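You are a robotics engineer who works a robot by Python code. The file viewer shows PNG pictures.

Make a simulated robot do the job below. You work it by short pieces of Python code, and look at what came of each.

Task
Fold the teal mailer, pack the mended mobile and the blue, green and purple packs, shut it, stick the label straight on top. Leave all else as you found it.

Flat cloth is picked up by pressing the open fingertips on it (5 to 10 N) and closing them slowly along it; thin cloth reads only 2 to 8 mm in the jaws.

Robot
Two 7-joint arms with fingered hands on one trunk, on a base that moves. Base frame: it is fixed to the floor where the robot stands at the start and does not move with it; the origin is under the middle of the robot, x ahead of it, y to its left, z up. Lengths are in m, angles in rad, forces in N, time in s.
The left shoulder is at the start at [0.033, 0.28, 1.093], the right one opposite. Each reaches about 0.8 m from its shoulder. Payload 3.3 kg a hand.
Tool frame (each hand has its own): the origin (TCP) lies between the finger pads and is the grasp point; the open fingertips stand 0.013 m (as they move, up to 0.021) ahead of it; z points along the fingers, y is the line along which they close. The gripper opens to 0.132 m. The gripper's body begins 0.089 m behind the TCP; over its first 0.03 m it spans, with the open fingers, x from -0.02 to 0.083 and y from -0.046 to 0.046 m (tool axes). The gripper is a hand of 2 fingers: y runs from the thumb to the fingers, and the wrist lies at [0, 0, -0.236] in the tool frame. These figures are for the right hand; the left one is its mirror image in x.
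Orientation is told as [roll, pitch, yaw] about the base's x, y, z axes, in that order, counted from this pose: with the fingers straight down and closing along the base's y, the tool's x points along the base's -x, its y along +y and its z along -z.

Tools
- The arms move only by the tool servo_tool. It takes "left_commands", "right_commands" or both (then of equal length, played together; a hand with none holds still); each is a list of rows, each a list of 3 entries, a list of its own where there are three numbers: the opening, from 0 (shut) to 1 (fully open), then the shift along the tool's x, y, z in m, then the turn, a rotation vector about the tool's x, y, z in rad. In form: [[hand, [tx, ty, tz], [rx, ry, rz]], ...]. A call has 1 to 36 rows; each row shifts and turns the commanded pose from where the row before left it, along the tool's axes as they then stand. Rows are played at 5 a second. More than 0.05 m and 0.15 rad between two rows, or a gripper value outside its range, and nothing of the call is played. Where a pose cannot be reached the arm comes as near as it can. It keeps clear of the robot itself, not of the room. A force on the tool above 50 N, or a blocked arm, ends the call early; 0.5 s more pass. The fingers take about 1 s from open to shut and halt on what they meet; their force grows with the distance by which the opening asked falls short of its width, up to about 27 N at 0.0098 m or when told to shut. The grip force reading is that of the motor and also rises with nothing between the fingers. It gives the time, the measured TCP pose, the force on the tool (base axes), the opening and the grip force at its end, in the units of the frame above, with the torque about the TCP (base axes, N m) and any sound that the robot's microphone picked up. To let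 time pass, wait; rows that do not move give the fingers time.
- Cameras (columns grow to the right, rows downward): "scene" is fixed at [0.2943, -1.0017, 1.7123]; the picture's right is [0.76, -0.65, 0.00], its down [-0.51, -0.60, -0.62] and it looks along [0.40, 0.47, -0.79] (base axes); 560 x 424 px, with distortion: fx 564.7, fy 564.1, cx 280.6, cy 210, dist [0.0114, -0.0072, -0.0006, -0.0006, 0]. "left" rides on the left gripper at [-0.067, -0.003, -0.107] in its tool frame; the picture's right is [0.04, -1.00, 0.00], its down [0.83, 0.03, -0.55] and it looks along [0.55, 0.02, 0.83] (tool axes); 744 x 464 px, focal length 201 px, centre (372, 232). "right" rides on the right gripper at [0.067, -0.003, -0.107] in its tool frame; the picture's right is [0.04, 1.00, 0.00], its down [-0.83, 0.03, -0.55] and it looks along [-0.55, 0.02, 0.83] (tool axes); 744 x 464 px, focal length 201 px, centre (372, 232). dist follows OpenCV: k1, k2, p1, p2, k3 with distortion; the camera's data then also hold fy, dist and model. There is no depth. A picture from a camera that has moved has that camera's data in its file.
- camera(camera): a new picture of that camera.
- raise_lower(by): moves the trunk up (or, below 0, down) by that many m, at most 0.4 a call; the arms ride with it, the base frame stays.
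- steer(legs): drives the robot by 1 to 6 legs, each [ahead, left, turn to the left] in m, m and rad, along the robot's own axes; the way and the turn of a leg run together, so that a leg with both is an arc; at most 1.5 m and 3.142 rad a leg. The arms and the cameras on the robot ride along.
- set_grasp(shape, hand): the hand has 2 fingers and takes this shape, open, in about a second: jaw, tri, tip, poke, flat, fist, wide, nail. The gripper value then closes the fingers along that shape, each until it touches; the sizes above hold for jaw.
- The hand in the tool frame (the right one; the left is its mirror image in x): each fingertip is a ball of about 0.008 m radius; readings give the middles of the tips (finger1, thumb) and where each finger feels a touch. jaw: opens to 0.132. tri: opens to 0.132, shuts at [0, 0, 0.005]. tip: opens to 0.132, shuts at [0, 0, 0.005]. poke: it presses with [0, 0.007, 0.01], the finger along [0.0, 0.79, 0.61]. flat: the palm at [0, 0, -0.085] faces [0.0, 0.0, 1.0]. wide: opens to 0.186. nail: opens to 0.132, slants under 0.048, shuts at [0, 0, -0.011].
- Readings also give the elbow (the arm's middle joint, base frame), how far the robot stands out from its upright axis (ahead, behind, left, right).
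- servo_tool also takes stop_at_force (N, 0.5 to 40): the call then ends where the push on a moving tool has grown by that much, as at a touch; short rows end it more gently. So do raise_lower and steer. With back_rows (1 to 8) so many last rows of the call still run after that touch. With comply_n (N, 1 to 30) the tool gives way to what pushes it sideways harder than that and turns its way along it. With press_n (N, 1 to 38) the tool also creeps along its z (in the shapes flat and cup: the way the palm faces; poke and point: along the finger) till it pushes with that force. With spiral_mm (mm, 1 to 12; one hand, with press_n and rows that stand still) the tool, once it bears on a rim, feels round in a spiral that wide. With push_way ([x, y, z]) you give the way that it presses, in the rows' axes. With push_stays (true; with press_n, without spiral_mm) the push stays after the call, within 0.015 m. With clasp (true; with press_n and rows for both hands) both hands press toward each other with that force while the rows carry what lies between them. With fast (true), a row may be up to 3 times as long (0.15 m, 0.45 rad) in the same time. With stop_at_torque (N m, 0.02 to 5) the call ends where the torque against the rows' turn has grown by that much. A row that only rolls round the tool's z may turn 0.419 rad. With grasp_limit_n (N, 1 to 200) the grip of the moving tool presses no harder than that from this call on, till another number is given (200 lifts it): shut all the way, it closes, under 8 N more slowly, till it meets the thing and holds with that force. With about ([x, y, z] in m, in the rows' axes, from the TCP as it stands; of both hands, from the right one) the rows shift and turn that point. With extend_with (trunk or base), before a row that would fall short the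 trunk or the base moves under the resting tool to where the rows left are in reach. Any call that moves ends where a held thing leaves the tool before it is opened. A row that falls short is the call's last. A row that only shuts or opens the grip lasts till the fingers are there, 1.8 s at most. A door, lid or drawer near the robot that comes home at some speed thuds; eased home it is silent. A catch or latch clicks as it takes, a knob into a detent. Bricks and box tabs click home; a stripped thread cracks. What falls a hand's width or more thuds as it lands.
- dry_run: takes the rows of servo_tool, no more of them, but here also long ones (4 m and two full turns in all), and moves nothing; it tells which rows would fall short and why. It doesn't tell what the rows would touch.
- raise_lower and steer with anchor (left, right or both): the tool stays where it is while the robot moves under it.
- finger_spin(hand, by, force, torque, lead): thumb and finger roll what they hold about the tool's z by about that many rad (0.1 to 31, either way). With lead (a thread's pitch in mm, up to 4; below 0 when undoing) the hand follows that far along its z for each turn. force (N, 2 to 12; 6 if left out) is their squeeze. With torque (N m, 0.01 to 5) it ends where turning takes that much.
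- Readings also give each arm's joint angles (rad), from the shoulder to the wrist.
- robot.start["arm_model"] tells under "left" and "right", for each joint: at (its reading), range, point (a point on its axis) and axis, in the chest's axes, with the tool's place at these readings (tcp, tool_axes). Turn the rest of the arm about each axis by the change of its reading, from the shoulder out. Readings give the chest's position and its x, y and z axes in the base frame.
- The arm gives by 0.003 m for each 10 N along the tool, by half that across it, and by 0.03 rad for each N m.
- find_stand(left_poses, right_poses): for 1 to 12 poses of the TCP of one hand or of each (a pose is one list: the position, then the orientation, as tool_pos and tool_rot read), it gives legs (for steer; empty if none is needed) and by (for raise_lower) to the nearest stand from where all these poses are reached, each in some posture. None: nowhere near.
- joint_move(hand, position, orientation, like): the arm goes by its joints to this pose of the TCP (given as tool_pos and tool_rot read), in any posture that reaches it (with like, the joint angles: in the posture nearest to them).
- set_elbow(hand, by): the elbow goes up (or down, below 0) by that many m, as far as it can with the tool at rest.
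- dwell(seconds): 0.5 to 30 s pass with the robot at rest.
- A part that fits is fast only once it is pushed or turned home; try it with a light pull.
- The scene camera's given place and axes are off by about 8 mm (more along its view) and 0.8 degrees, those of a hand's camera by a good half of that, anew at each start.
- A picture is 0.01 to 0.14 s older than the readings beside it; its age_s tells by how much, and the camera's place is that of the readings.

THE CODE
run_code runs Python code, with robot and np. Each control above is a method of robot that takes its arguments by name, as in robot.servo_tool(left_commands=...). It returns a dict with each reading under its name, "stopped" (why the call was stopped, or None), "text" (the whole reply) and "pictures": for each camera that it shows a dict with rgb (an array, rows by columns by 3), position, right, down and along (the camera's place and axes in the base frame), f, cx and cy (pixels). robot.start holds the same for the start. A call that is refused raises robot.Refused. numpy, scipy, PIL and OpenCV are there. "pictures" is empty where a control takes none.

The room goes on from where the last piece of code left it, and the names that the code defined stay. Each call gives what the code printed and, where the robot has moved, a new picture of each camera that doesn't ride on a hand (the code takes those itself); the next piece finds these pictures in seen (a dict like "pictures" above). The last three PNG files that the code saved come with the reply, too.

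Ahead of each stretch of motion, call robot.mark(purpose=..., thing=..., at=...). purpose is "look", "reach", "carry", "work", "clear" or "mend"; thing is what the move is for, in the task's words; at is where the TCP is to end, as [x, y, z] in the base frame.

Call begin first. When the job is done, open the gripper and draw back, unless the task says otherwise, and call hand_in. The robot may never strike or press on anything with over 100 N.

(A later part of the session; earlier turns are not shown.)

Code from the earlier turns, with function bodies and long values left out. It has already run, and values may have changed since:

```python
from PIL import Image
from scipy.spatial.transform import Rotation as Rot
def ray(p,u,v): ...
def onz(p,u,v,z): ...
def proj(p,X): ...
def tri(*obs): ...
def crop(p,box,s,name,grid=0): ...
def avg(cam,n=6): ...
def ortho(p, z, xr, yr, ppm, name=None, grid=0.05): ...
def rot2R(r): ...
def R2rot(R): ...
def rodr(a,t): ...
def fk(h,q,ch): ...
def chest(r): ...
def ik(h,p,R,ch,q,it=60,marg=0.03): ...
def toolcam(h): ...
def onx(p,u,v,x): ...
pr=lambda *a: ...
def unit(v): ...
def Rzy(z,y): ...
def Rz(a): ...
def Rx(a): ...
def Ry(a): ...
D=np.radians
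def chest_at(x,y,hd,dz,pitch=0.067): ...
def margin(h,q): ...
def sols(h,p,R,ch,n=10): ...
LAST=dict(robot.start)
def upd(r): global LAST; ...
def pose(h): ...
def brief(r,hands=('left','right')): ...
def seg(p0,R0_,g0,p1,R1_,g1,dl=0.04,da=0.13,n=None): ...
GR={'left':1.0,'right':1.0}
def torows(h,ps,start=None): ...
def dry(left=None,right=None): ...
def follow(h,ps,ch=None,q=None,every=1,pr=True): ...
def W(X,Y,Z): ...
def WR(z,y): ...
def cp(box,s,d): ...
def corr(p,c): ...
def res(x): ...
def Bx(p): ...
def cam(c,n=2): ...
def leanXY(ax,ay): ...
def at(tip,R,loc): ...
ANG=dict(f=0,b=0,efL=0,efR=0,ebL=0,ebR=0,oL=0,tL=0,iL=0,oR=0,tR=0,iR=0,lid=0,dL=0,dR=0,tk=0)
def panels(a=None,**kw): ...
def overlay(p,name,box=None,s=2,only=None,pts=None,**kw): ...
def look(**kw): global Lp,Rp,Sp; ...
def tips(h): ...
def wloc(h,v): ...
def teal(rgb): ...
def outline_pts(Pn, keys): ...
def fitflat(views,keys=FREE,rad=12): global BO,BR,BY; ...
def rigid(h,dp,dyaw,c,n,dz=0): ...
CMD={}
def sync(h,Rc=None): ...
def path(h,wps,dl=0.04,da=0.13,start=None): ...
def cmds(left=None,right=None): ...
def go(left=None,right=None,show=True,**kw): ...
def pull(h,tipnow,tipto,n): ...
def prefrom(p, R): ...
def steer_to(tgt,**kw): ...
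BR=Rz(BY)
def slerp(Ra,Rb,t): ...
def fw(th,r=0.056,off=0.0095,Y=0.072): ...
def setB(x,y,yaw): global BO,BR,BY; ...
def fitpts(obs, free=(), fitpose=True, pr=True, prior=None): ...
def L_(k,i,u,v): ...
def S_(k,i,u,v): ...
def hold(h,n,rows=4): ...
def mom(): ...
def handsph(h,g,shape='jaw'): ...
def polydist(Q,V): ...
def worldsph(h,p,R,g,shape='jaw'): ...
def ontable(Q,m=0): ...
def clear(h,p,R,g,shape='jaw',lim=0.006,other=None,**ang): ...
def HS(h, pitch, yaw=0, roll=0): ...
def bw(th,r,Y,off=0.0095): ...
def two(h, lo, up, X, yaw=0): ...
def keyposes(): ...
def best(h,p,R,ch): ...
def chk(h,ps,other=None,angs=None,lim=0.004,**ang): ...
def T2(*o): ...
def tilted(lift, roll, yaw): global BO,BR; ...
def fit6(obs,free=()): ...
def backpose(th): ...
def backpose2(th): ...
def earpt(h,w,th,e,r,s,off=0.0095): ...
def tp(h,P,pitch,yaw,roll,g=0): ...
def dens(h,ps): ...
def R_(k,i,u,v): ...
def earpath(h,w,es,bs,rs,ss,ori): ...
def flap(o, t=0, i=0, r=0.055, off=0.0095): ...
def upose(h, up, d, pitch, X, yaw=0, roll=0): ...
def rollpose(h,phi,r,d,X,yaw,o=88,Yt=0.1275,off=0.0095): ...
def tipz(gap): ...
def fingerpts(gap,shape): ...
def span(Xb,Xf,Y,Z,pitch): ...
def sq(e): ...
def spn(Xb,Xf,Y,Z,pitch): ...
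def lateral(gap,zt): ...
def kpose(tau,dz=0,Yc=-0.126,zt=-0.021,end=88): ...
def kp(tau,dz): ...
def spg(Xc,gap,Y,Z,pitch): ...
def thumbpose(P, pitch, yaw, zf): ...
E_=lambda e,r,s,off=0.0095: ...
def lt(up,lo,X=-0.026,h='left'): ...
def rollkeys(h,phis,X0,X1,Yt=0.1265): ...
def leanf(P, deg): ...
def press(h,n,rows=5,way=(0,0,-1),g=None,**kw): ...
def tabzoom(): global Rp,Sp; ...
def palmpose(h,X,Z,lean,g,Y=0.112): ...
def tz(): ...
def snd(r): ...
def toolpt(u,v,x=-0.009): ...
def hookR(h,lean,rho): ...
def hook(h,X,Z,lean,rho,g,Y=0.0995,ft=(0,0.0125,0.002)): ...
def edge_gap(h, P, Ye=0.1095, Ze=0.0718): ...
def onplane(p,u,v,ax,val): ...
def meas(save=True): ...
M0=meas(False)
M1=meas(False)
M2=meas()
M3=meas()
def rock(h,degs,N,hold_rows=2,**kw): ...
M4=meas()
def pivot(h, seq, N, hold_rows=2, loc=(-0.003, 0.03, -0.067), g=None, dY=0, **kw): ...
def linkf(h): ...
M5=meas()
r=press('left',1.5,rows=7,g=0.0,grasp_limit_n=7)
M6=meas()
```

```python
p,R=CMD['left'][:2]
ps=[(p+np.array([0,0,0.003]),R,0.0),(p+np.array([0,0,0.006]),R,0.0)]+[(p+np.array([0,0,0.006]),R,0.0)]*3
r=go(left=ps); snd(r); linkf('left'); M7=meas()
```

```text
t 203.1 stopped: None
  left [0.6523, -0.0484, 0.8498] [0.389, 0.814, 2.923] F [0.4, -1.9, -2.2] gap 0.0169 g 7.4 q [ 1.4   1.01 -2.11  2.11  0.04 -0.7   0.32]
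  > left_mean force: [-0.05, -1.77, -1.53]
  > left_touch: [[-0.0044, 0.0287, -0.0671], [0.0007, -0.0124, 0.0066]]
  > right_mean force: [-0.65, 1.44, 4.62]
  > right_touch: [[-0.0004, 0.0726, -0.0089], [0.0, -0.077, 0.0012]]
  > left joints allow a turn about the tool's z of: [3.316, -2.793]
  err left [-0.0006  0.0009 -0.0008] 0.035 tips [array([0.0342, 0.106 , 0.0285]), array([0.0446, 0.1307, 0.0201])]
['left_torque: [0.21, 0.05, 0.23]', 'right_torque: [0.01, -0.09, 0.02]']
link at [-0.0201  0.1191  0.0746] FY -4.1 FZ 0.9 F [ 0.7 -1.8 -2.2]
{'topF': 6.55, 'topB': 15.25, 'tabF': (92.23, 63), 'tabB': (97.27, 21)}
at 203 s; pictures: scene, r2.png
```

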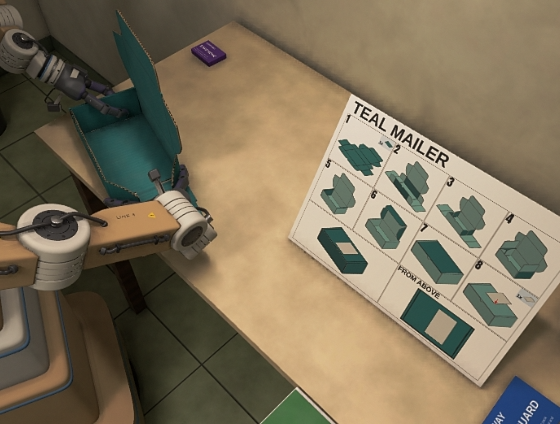

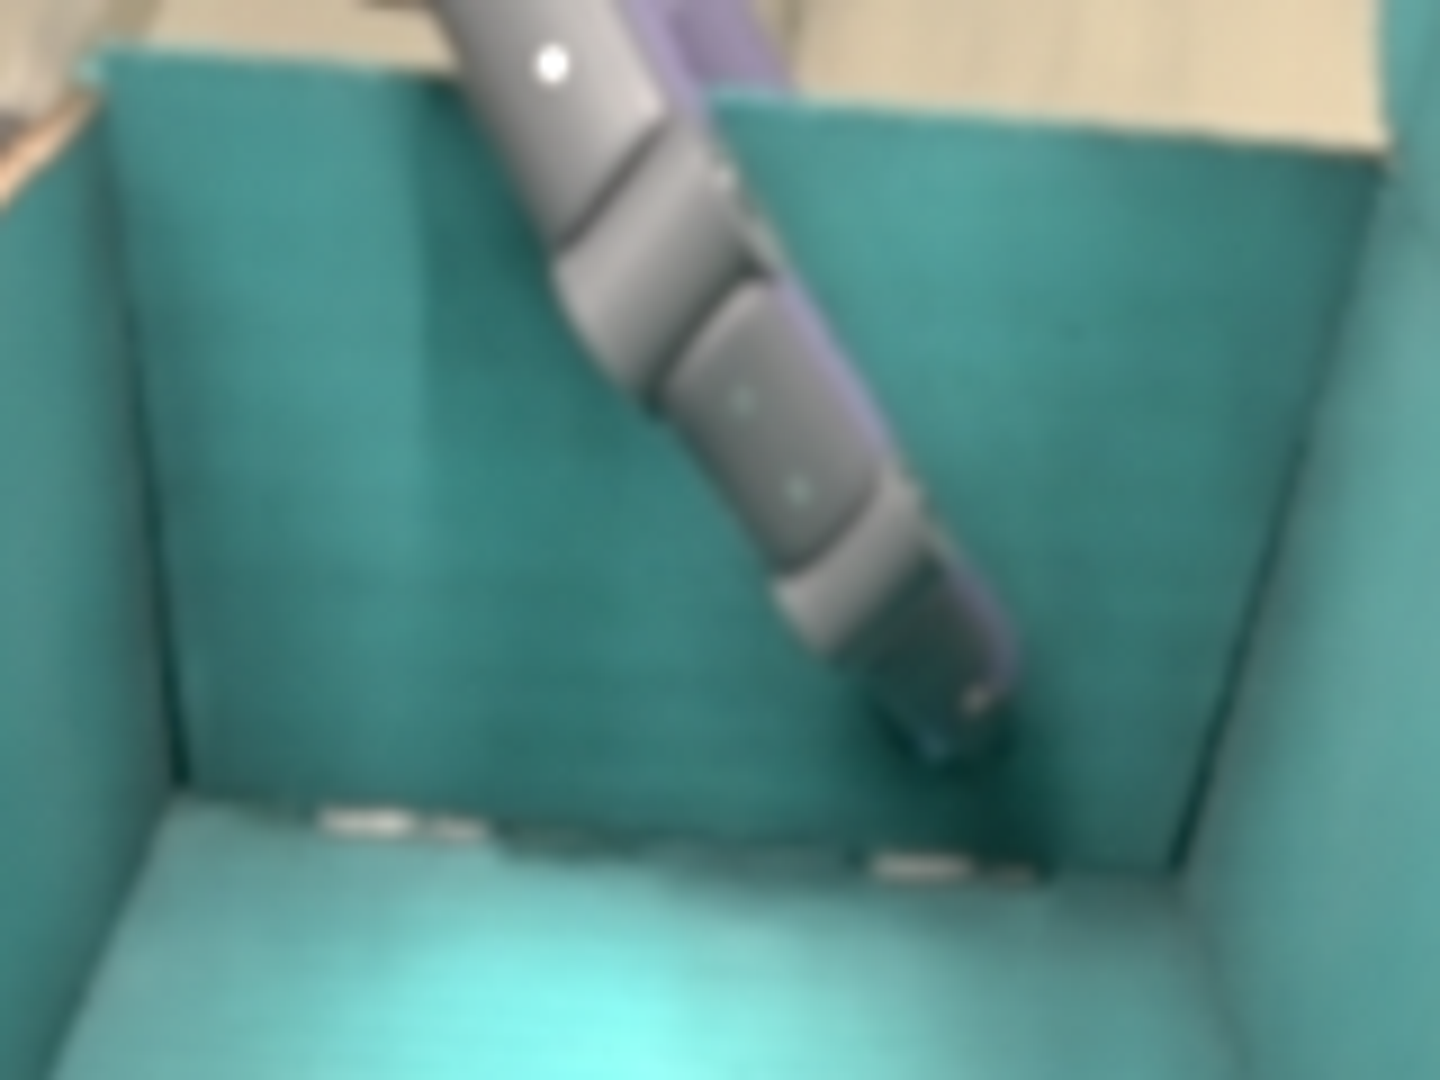

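```python
def slotv(M):
    o=[]
    for x0,x1 in ((302,332),(420,450)):
        a=M[225:255,x0:x1]; w=(a[...,0]-0.6*a[...,1]).clip(0).mean(1); w=(w-np.median(w)).clip(0); o.append(round(float((w*np.arange(225,255)).sum()/w.sum()),2))
    return o
Ms=[M0,M1,M2,M3,M4,M5,M6,M7]
sheet=Image.new('RGB',(1500,8*170))
for i,M in enumerate(Ms):
    print(i,slotv(M))
    m=M[84:104,318:448]; sheet.paste(Image.fromarray((255*(m/np.percentile(m,99.9)).clip(0,1)**1.0).astype(np.uint8)).resize((1500,166),Image.BICUBIC),(0,i*170))
sheet.save('k.png')
ims=[cam('scene')['rgb'].astype(float) for _ in range(8)]; m=np.mean(ims,0)[80:150,65:155]
Image.fromarray((255*(m/110).clip(0,1)**0.8).astype(np.uint8)).resize((1260,980),Image.BICUBIC).save('s2.png')
Lp=cam('left'); overlay(Lp,'l.png',**ANG)
```

```text
0 [235.59, 242.44]
1 [235.43, 242.2]
2 [234.74, 241.96]
3 [234.52, 241.85]
4 [234.36, 241.66]
5 [232.47, 240.84]
6 [230.79, 239.82]
7 [230.49, 239.5]
at 203 s; pictures: k.png, s2.png, l.png
```

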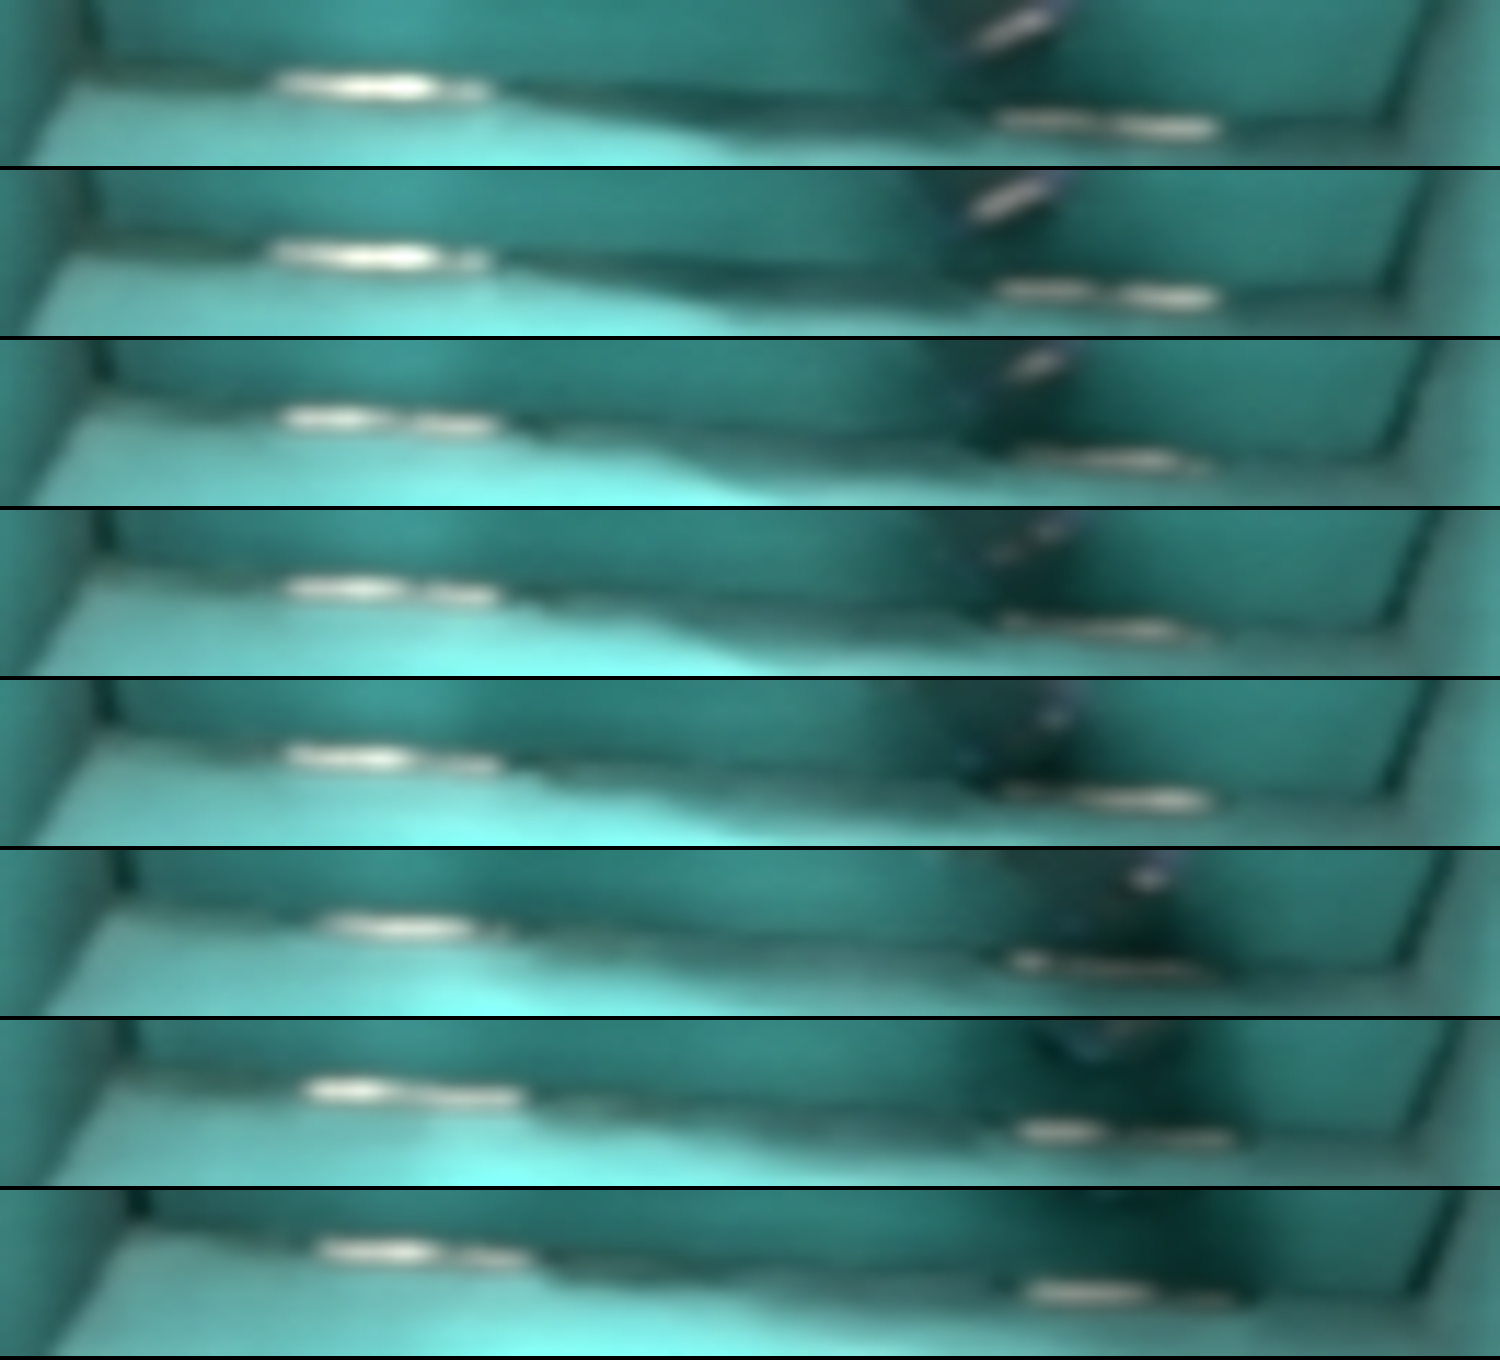

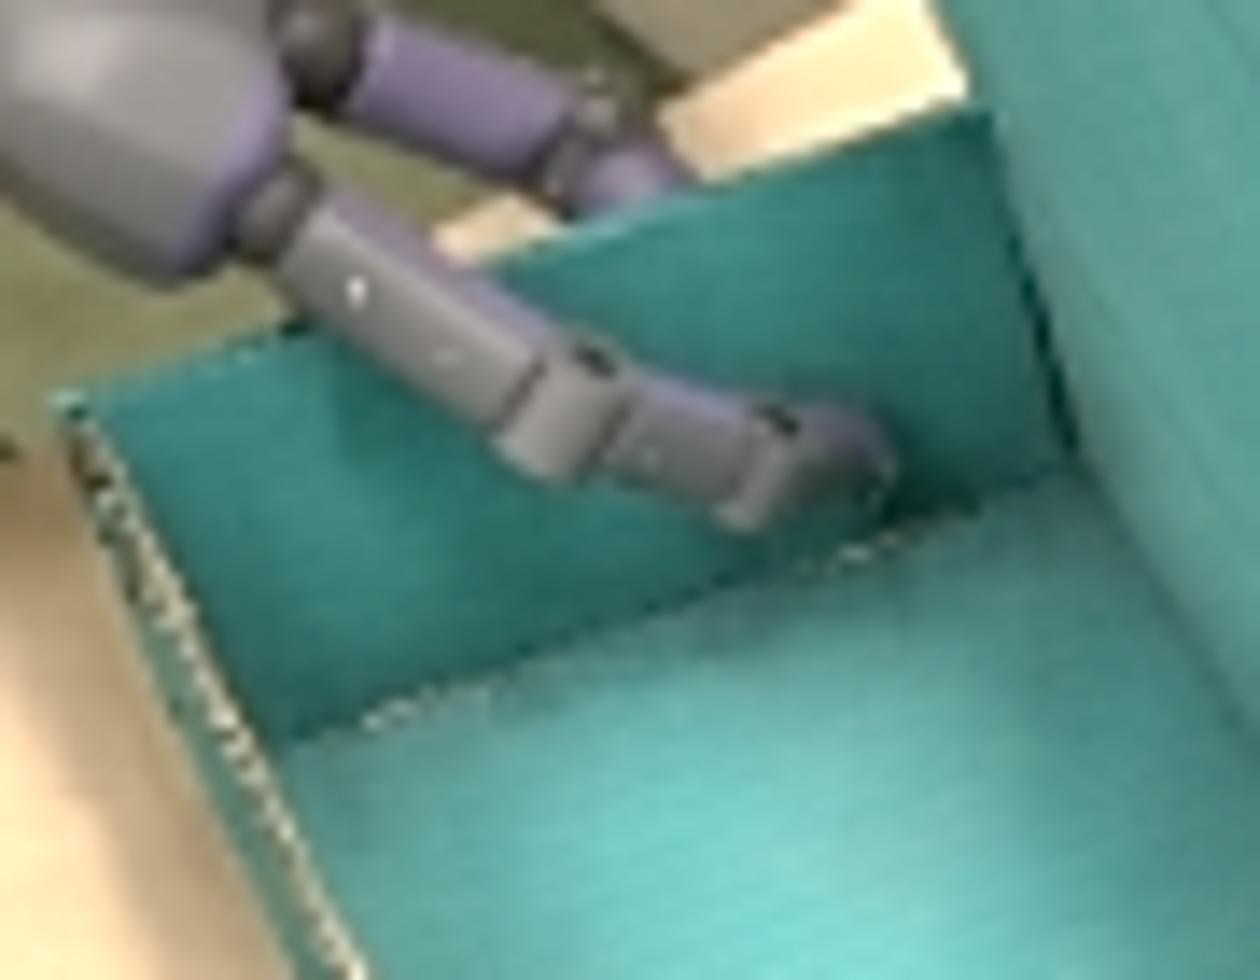

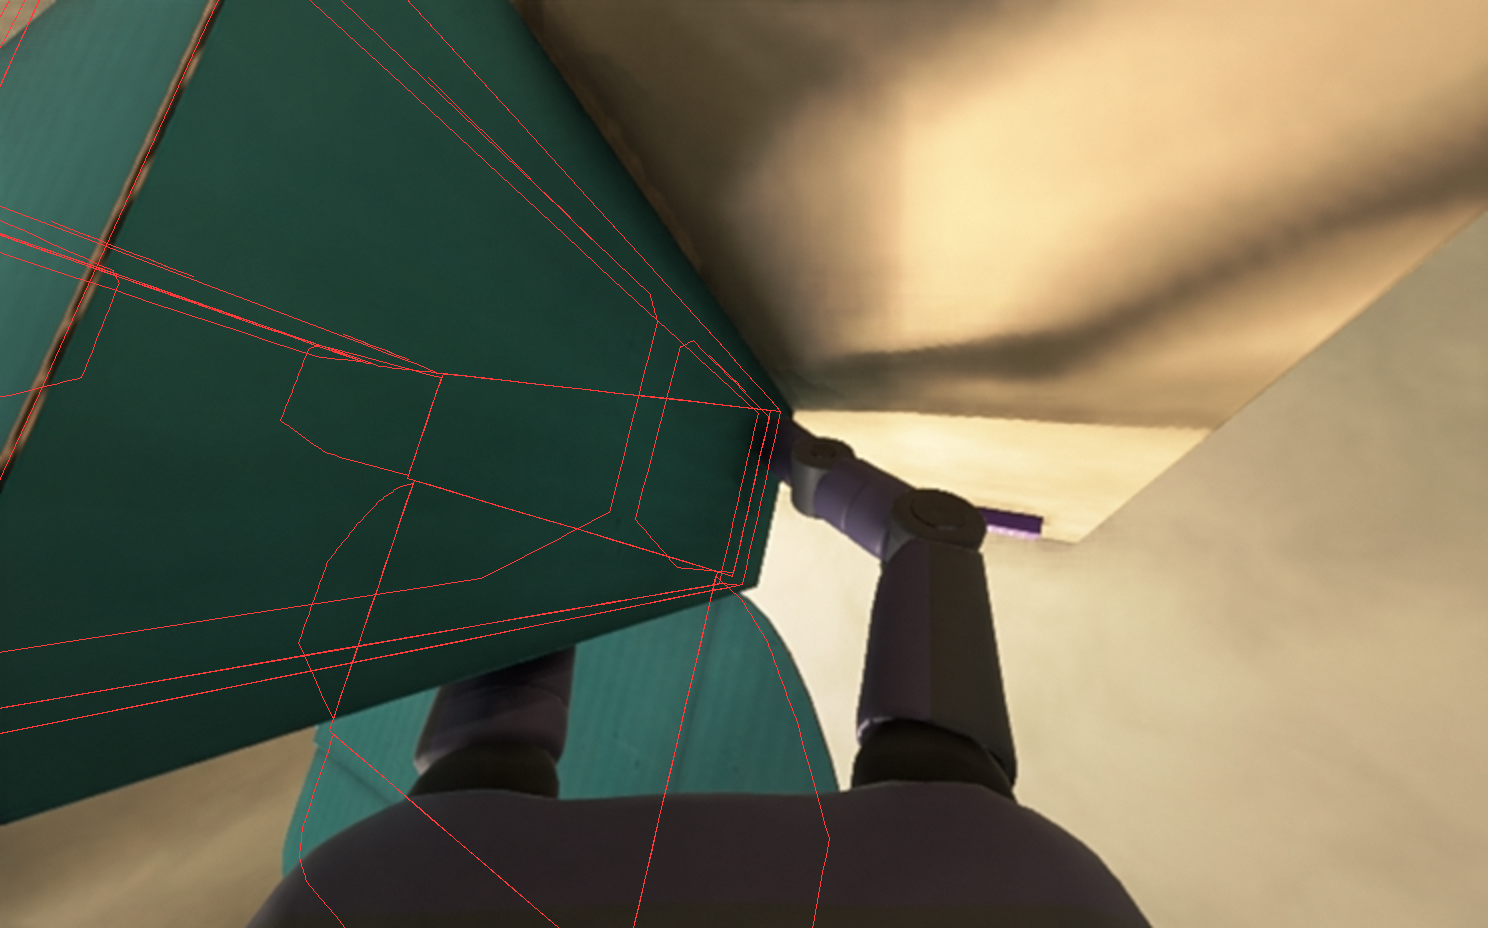

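```python
p,R=CMD['left'][:2]
ps=[(p+np.array([0,0,z]),R,0.0) for z in (0.004,0.008,0.012,0.012,0.012)]
r=go(left=ps,grasp_limit_n=5); snd(r); linkf('left'); print(r['left_fingertips']); M8=meas(); print(slotv(M8))
```

```text
t 204.8 stopped: None
  left [0.6518, -0.0492, 0.8614] [0.395, 0.817, 2.925] F [1.4, 1.5, -2.1] gap 0.0134 g 4.6 q [ 1.43  1.03 -2.09  2.14 -0.01 -0.7   0.35]
  > left_mean force: [0.57, 0.92, -2.19]
  > left_touch: [[0.0005, 0.0018, 0.0013], [-0.0001, -0.0102, 0.0073]]
  > right_mean force: [-0.42, 0.19, 5.58]
  > right_touch: [[0.0002, 0.0726, -0.0085], [-0.0003, -0.0772, 0.0007]]
  > left joints allow a turn about the tool's z of: [3.491, -2.618]
  err left [-0.0011  0.0001 -0.0012] 0.039 tips [array([0.0343, 0.1068, 0.0391]), array([0.0438, 0.129 , 0.032 ])]
['left_torque: [0.06, 0.0, 0.03]', 'right_torque: [0.02, -0.07, -0.04]']
link at [0.0361 0.1132 0.0393] FY 53.1 FZ -15.8 F [ 1.2  1.7 -2.1]
[[-0.0006, 0.0082, 0.003], [-0.0003, -0.017, 0.0041]]
{'topF': 7.79, 'topB': 5.99, 'tabF': (86.59, 52), 'tabB': (89.72, 17)}
[229.9, 238.92]
at 205 s; pictures: scene, r2.png
```

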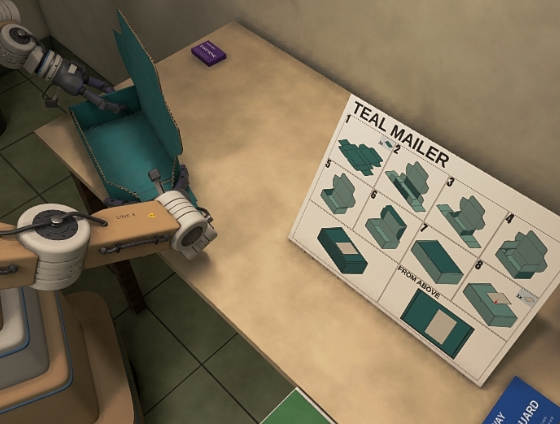

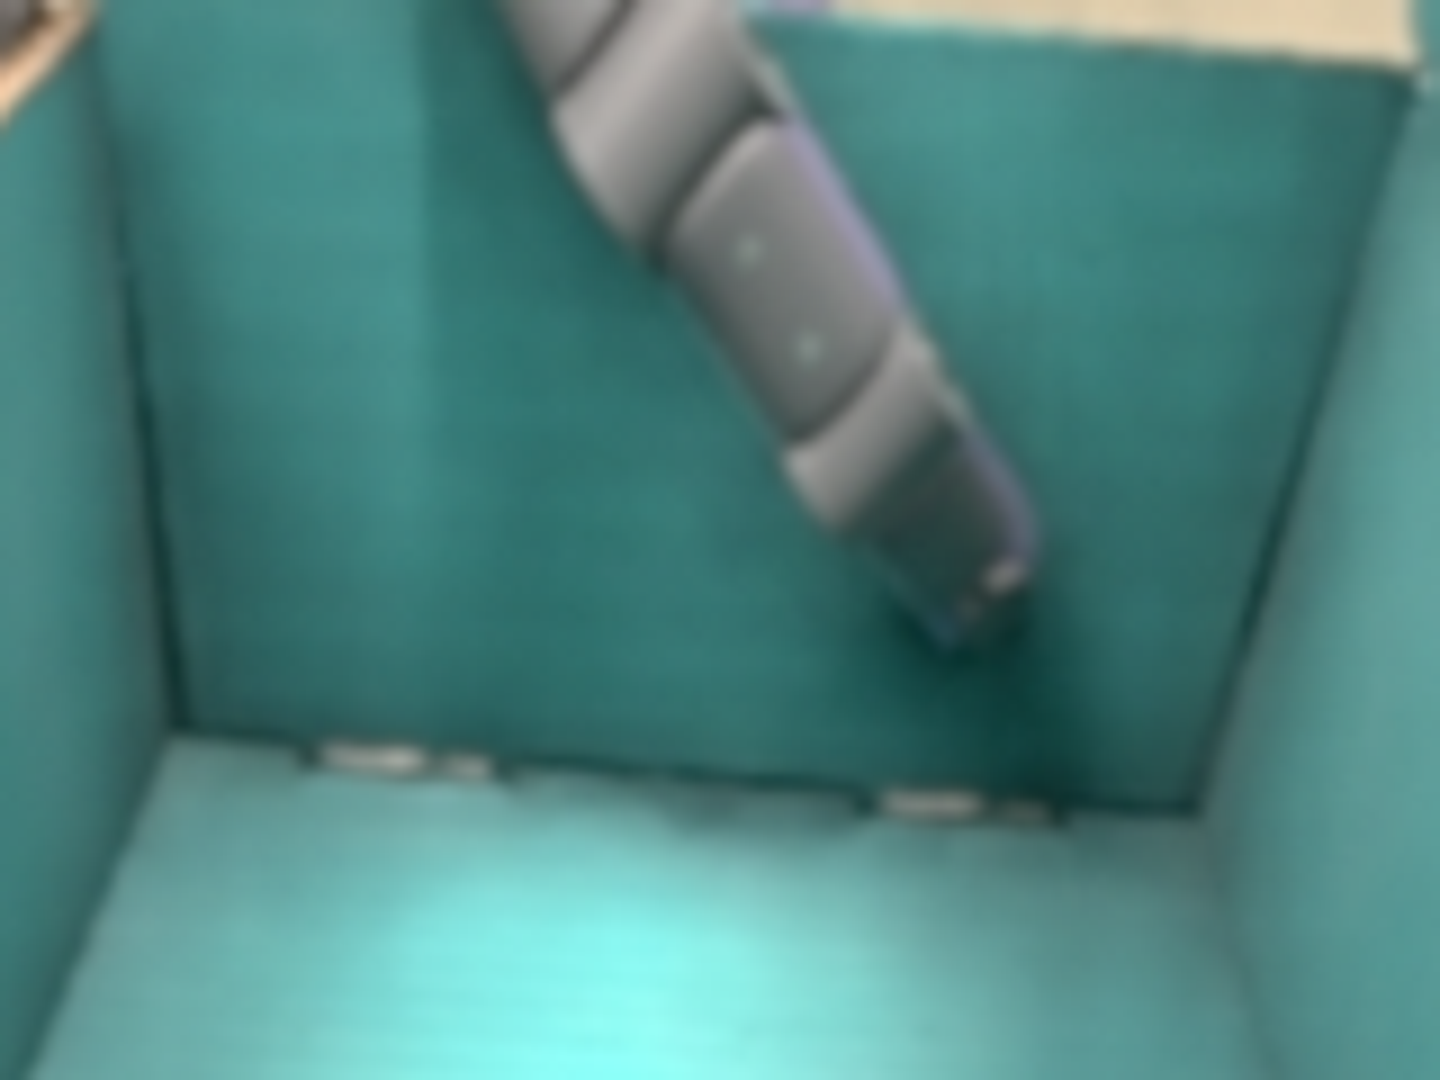

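```python
p,R=CMD['left'][:2]
ps=[(p+np.array([0,0,z]),R,0.13) for z in (-0.003,-0.006,-0.006)]
r=go(left=ps,grasp_limit_n=200); snd(r); print(r['left_fingertips']); M9=meas(); print(slotv(M9))
```

```text
t 206.2 stopped: None
  left [0.6516, -0.0492, 0.8558] [0.397, 0.818, 2.922] F [1.0, -0.6, -0.1] gap 0.0192 g 0.0 q [ 1.41  1.03 -2.1   2.13  0.02 -0.7   0.32]
  > left_touch: [[-0.0005, 0.005, 0.0015], [-0.0001, -0.0122, 0.007]]
  > right_touch: [[-0.0001, 0.0735, -0.009], [-0.0001, -0.0769, 0.0017]]
  > left joints allow a turn about the tool's z of: [3.491, -2.793]
  err left [-0.0013  0.0001 -0.0008] 0.043 tips [array([0.0342, 0.1037, 0.0333]), array([0.0449, 0.1303, 0.0264])]
['left_torque: [0.0, -0.01, 0.0]', 'right_torque: [0.0, -0.04, 0.05]']
[[-0.0005, 0.0108, 0.0046], [0.0005, -0.0187, 0.0043]]
{'topF': 4.48, 'topB': 12.85, 'tabF': (91.35, 72), 'tabB': (96.1, 39)}
[230.26, 239.32]
at 206 s; pictures: scene, r2.png
```

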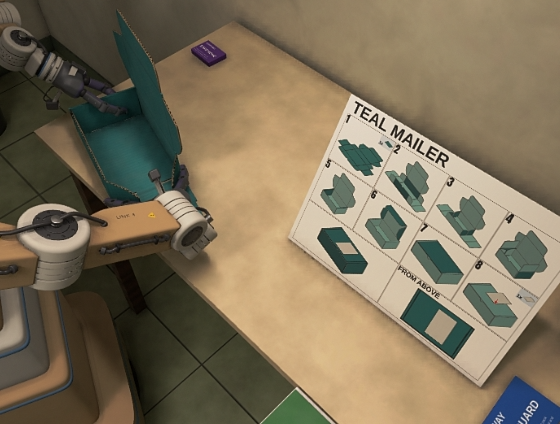

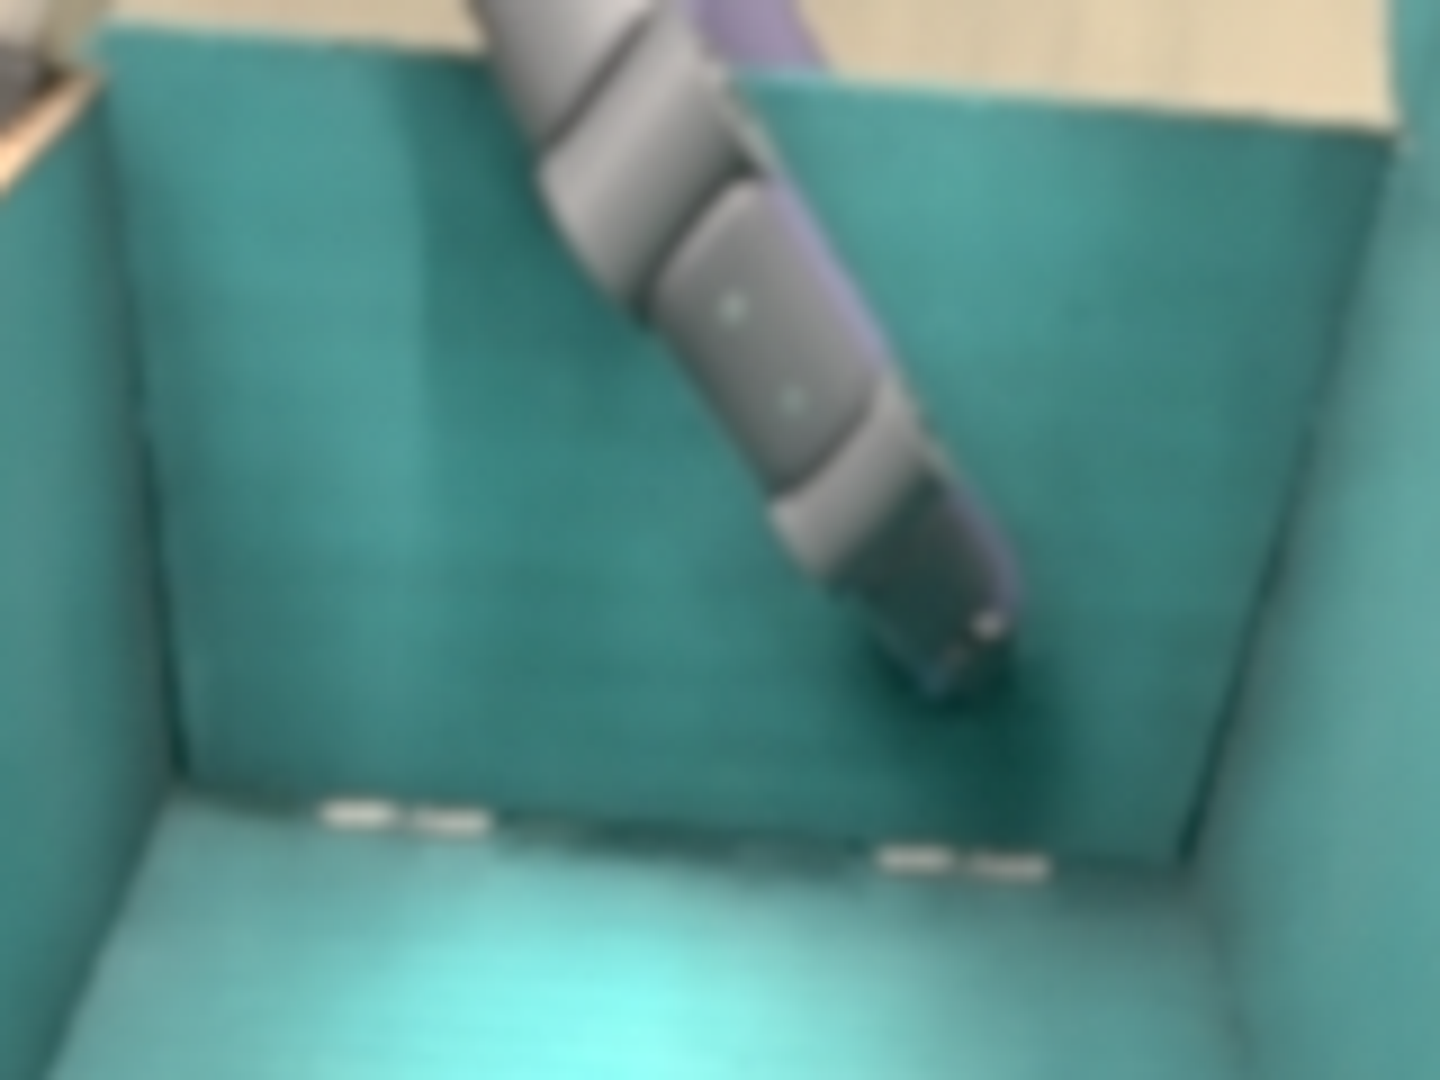

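```python
r=upd(robot.servo_tool(right_commands=[[GR['right'],[0,0,0],[0,0,0]]]*2,grasp_limit_n=20))
p,R=CMD['left'][:2]
ps=[(p+BR@np.array(d),R,0.13) for d in ([0,0.0025,0.002],[0,0.005,0.004],[0,0.005,0.004])]
r=go(left=ps); snd(r); print(r['left_fingertips']); M10=meas(); print(slotv(M10))
```

```text
t 207.9 stopped: None
  left [0.6523, -0.0445, 0.8588] [0.398, 0.816, 2.919] F [-1.3, -4.1, -1.3] gap 0.015 g 0.0 q [ 1.42  1.05 -2.09  2.13  0.   -0.68  0.32]
  > left_touch: [[-0.0001, 0.0064, 0.0008], -]
  > right_touch: [[0.0002, 0.0734, -0.0092], [-0.0004, -0.0767, 0.0011]]
  > left joints allow a turn about the tool's z of: [3.491, -2.618]
  err left [-0.0014 -0.0001 -0.0018] 0.044 tips [array([0.0332, 0.1077, 0.0371]), array([0.0432, 0.133 , 0.0299])]
['left_torque: [0.06, 0.0, 0.04]', 'right_torque: [0.01, -0.06, 0.14]']
[[-0.0005, 0.012, 0.0038], [-0.0002, -0.0161, 0.0037]]
{'topF': 5.98, 'topB': 10.39, 'tabF': (88.07, 49), 'tabB': (92.88, 18)}
[229.96, 239.24]
at 208 s; pictures: scene, r2.png
```

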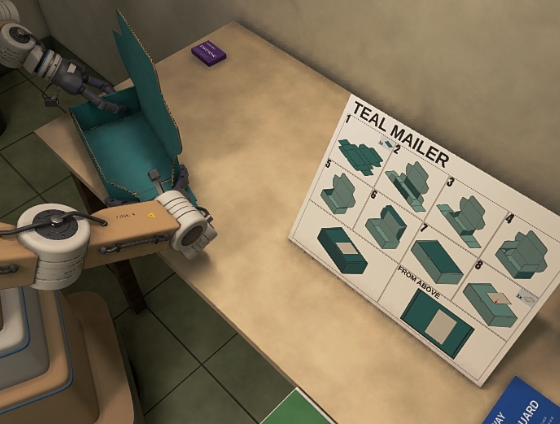

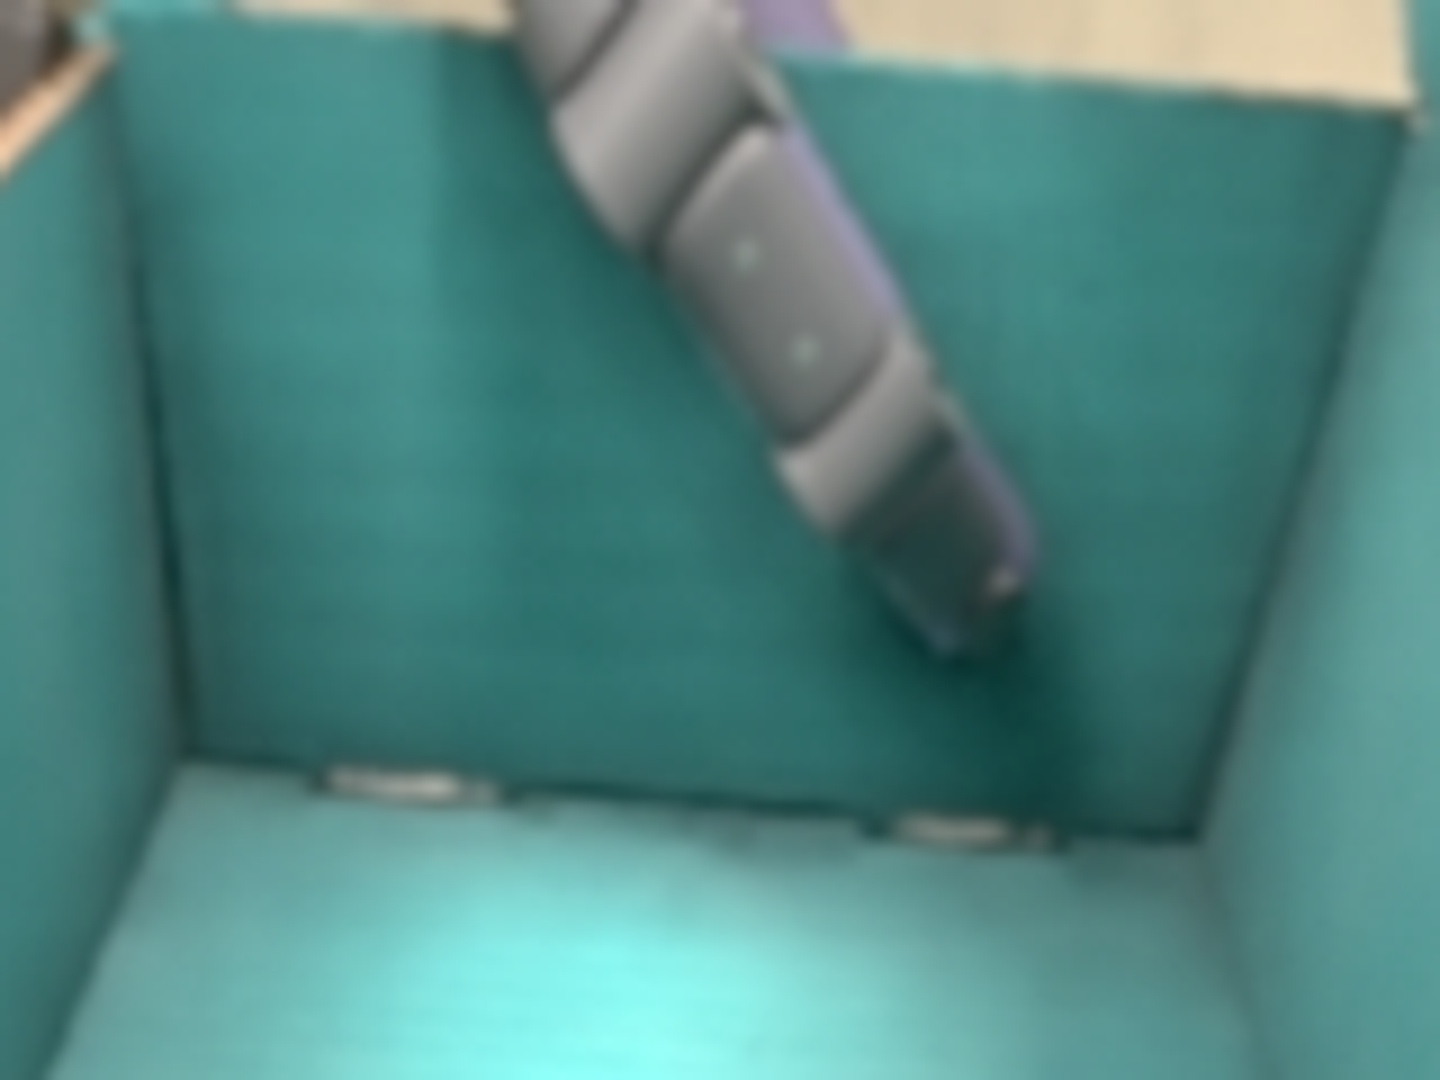

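```python
r=press('left',16,rows=6); snd(r); linkf('left'); M11=meas(); print(slotv(M11))
```

```text
t 209.4 stopped: None
  left [0.6514, -0.0454, 0.8505] [0.403, 0.808, 2.931] F [-0.9, -5.3, 14.9] gap 0.0158 g 0.0 q [ 1.39  1.03 -2.09  2.1   0.02 -0.67  0.32]
  > left_mean force: [-1.45, -4.99, 9.47]
  > left_touch: [[-0.0041, 0.0313, -0.0637], [-0.0003, -0.009, 0.008]]
  > right_mean force: [2.39, 3.46, 3.51]
  > right_touch: [[0.0003, 0.0744, -0.0093], [-0.0003, -0.0762, 0.0008]]
  > left joints allow a turn about the tool's z of: [3.316, -2.793]
[array([0.0331, 0.1083, 0.0292]), array([0.0423, 0.132 , 0.0215])] [[0.0, 0.0105, 0.0032], [-0.0002, -0.0161, 0.0037]]
['left_torque: [0.32, 0.6, 0.22]', 'right_torque: [-0.02, 0.04, 0.14]']
link at [-0.0196  0.1186  0.0744] FY -4.1 FZ 11.9 F [-0.1 -5.4 14.9]
{'topF': 7.57, 'topB': 15.63, 'tabF': (91.44, 51), 'tabB': (96.37, 19)}
[230.04, 239.55]
at 209 s; pictures: scene, r2.png
```

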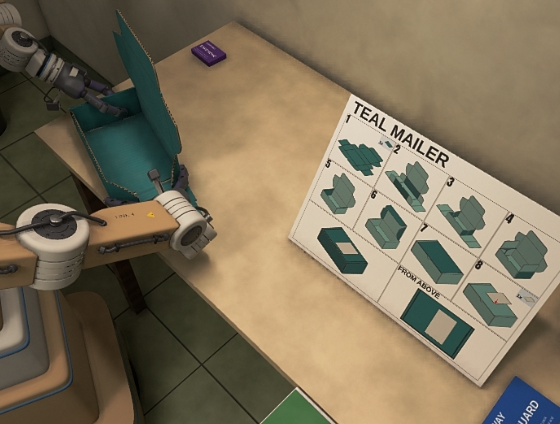

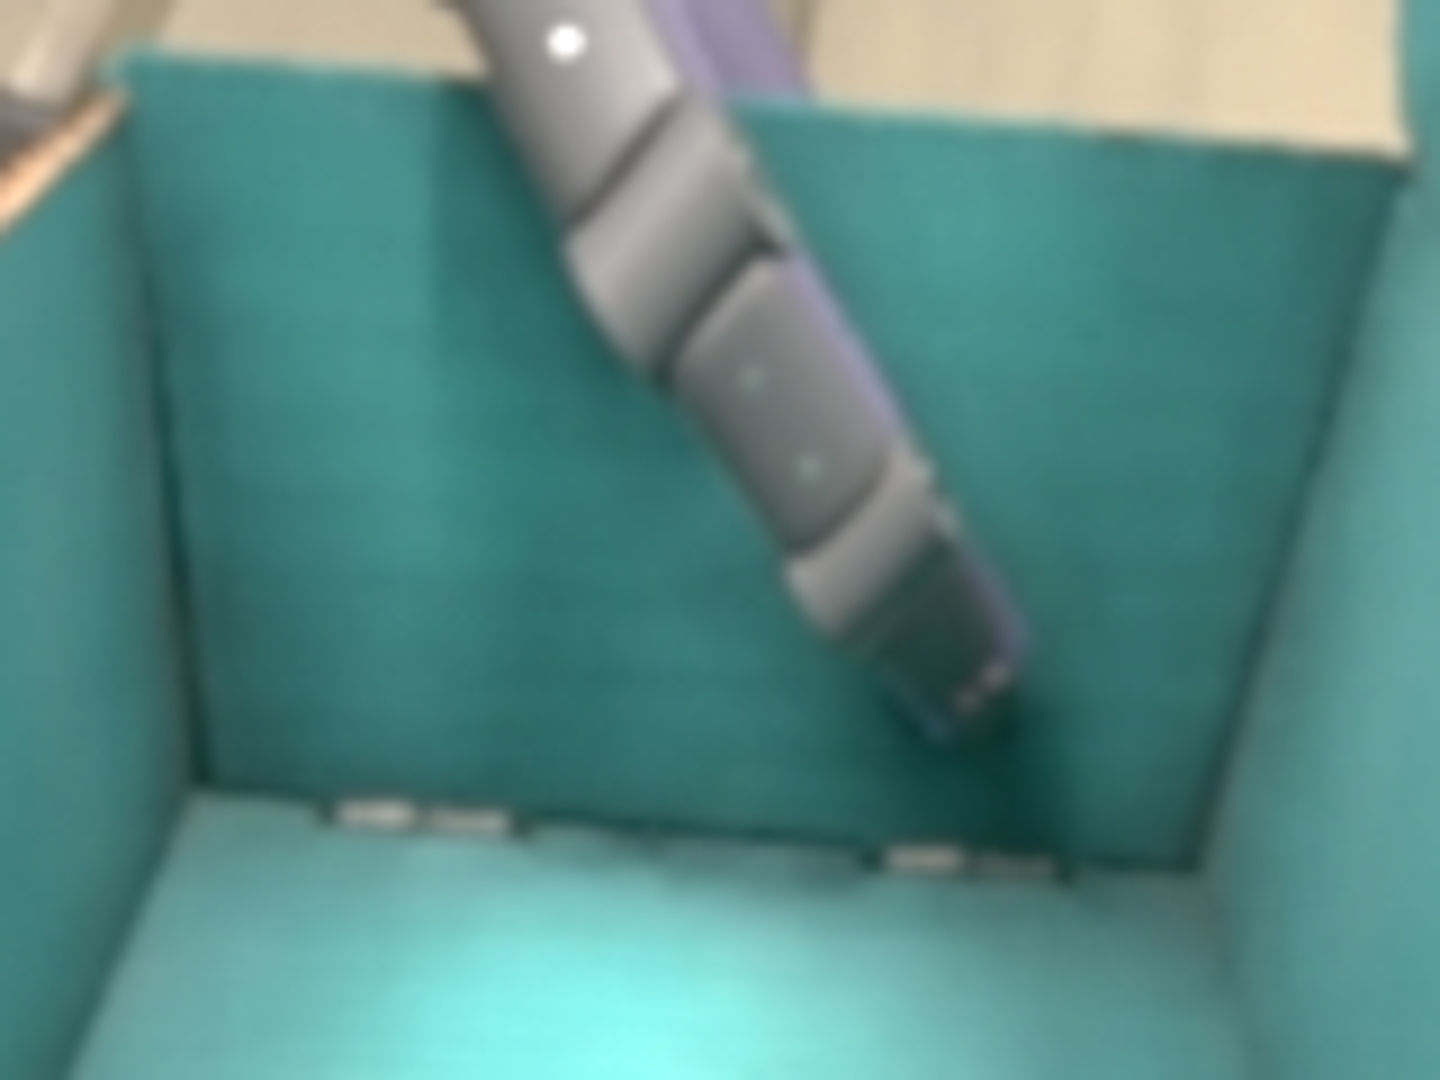

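```python
r=press('left',34,rows=6); snd(r); linkf('left'); M12=meas(); print(slotv(M12))
```

```text
t 211.1 stopped: None
  left [0.6532, -0.0478, 0.8456] [0.387, 0.793, 2.939] F [-5.2, -10.4, 32.9] gap 0.0145 g 0.1 q [ 1.38  1.01 -2.08  2.09 -0.01 -0.69  0.36]
  > left_mean force: [-3.6, -9.35, 28.54]
  > left_touch: [[-0.0027, 0.0289, -0.07], [0.0001, -0.0115, 0.0075]]
  > right_mean force: [2.04, 5.52, 2.88]
  > right_touch: [[0.0002, 0.0731, -0.0091], [0.0004, -0.0758, 0.0011]]
  > left joints allow a turn about the tool's z of: [3.316, -2.793]
[array([0.0362, 0.1064, 0.0237]), array([0.045 , 0.1298, 0.0152])] [[0.0002, 0.0099, 0.0039], [-0.0006, -0.0165, 0.0054]]
['left_torque: [1.02, 1.43, 0.79]', 'right_torque: [-0.02, 0.06, 0.0]']
link at [-0.0191  0.1196  0.0747] FY -14.2 FZ 31.4 F [ -3.6 -11.1  32.9]
{'topF': 8.88, 'topB': 16.81, 'tabF': (92.9, 55), 'tabB': (97.87, 11)}
[229.55, 239.35]
at 211 s; pictures: scene, r2.png
```

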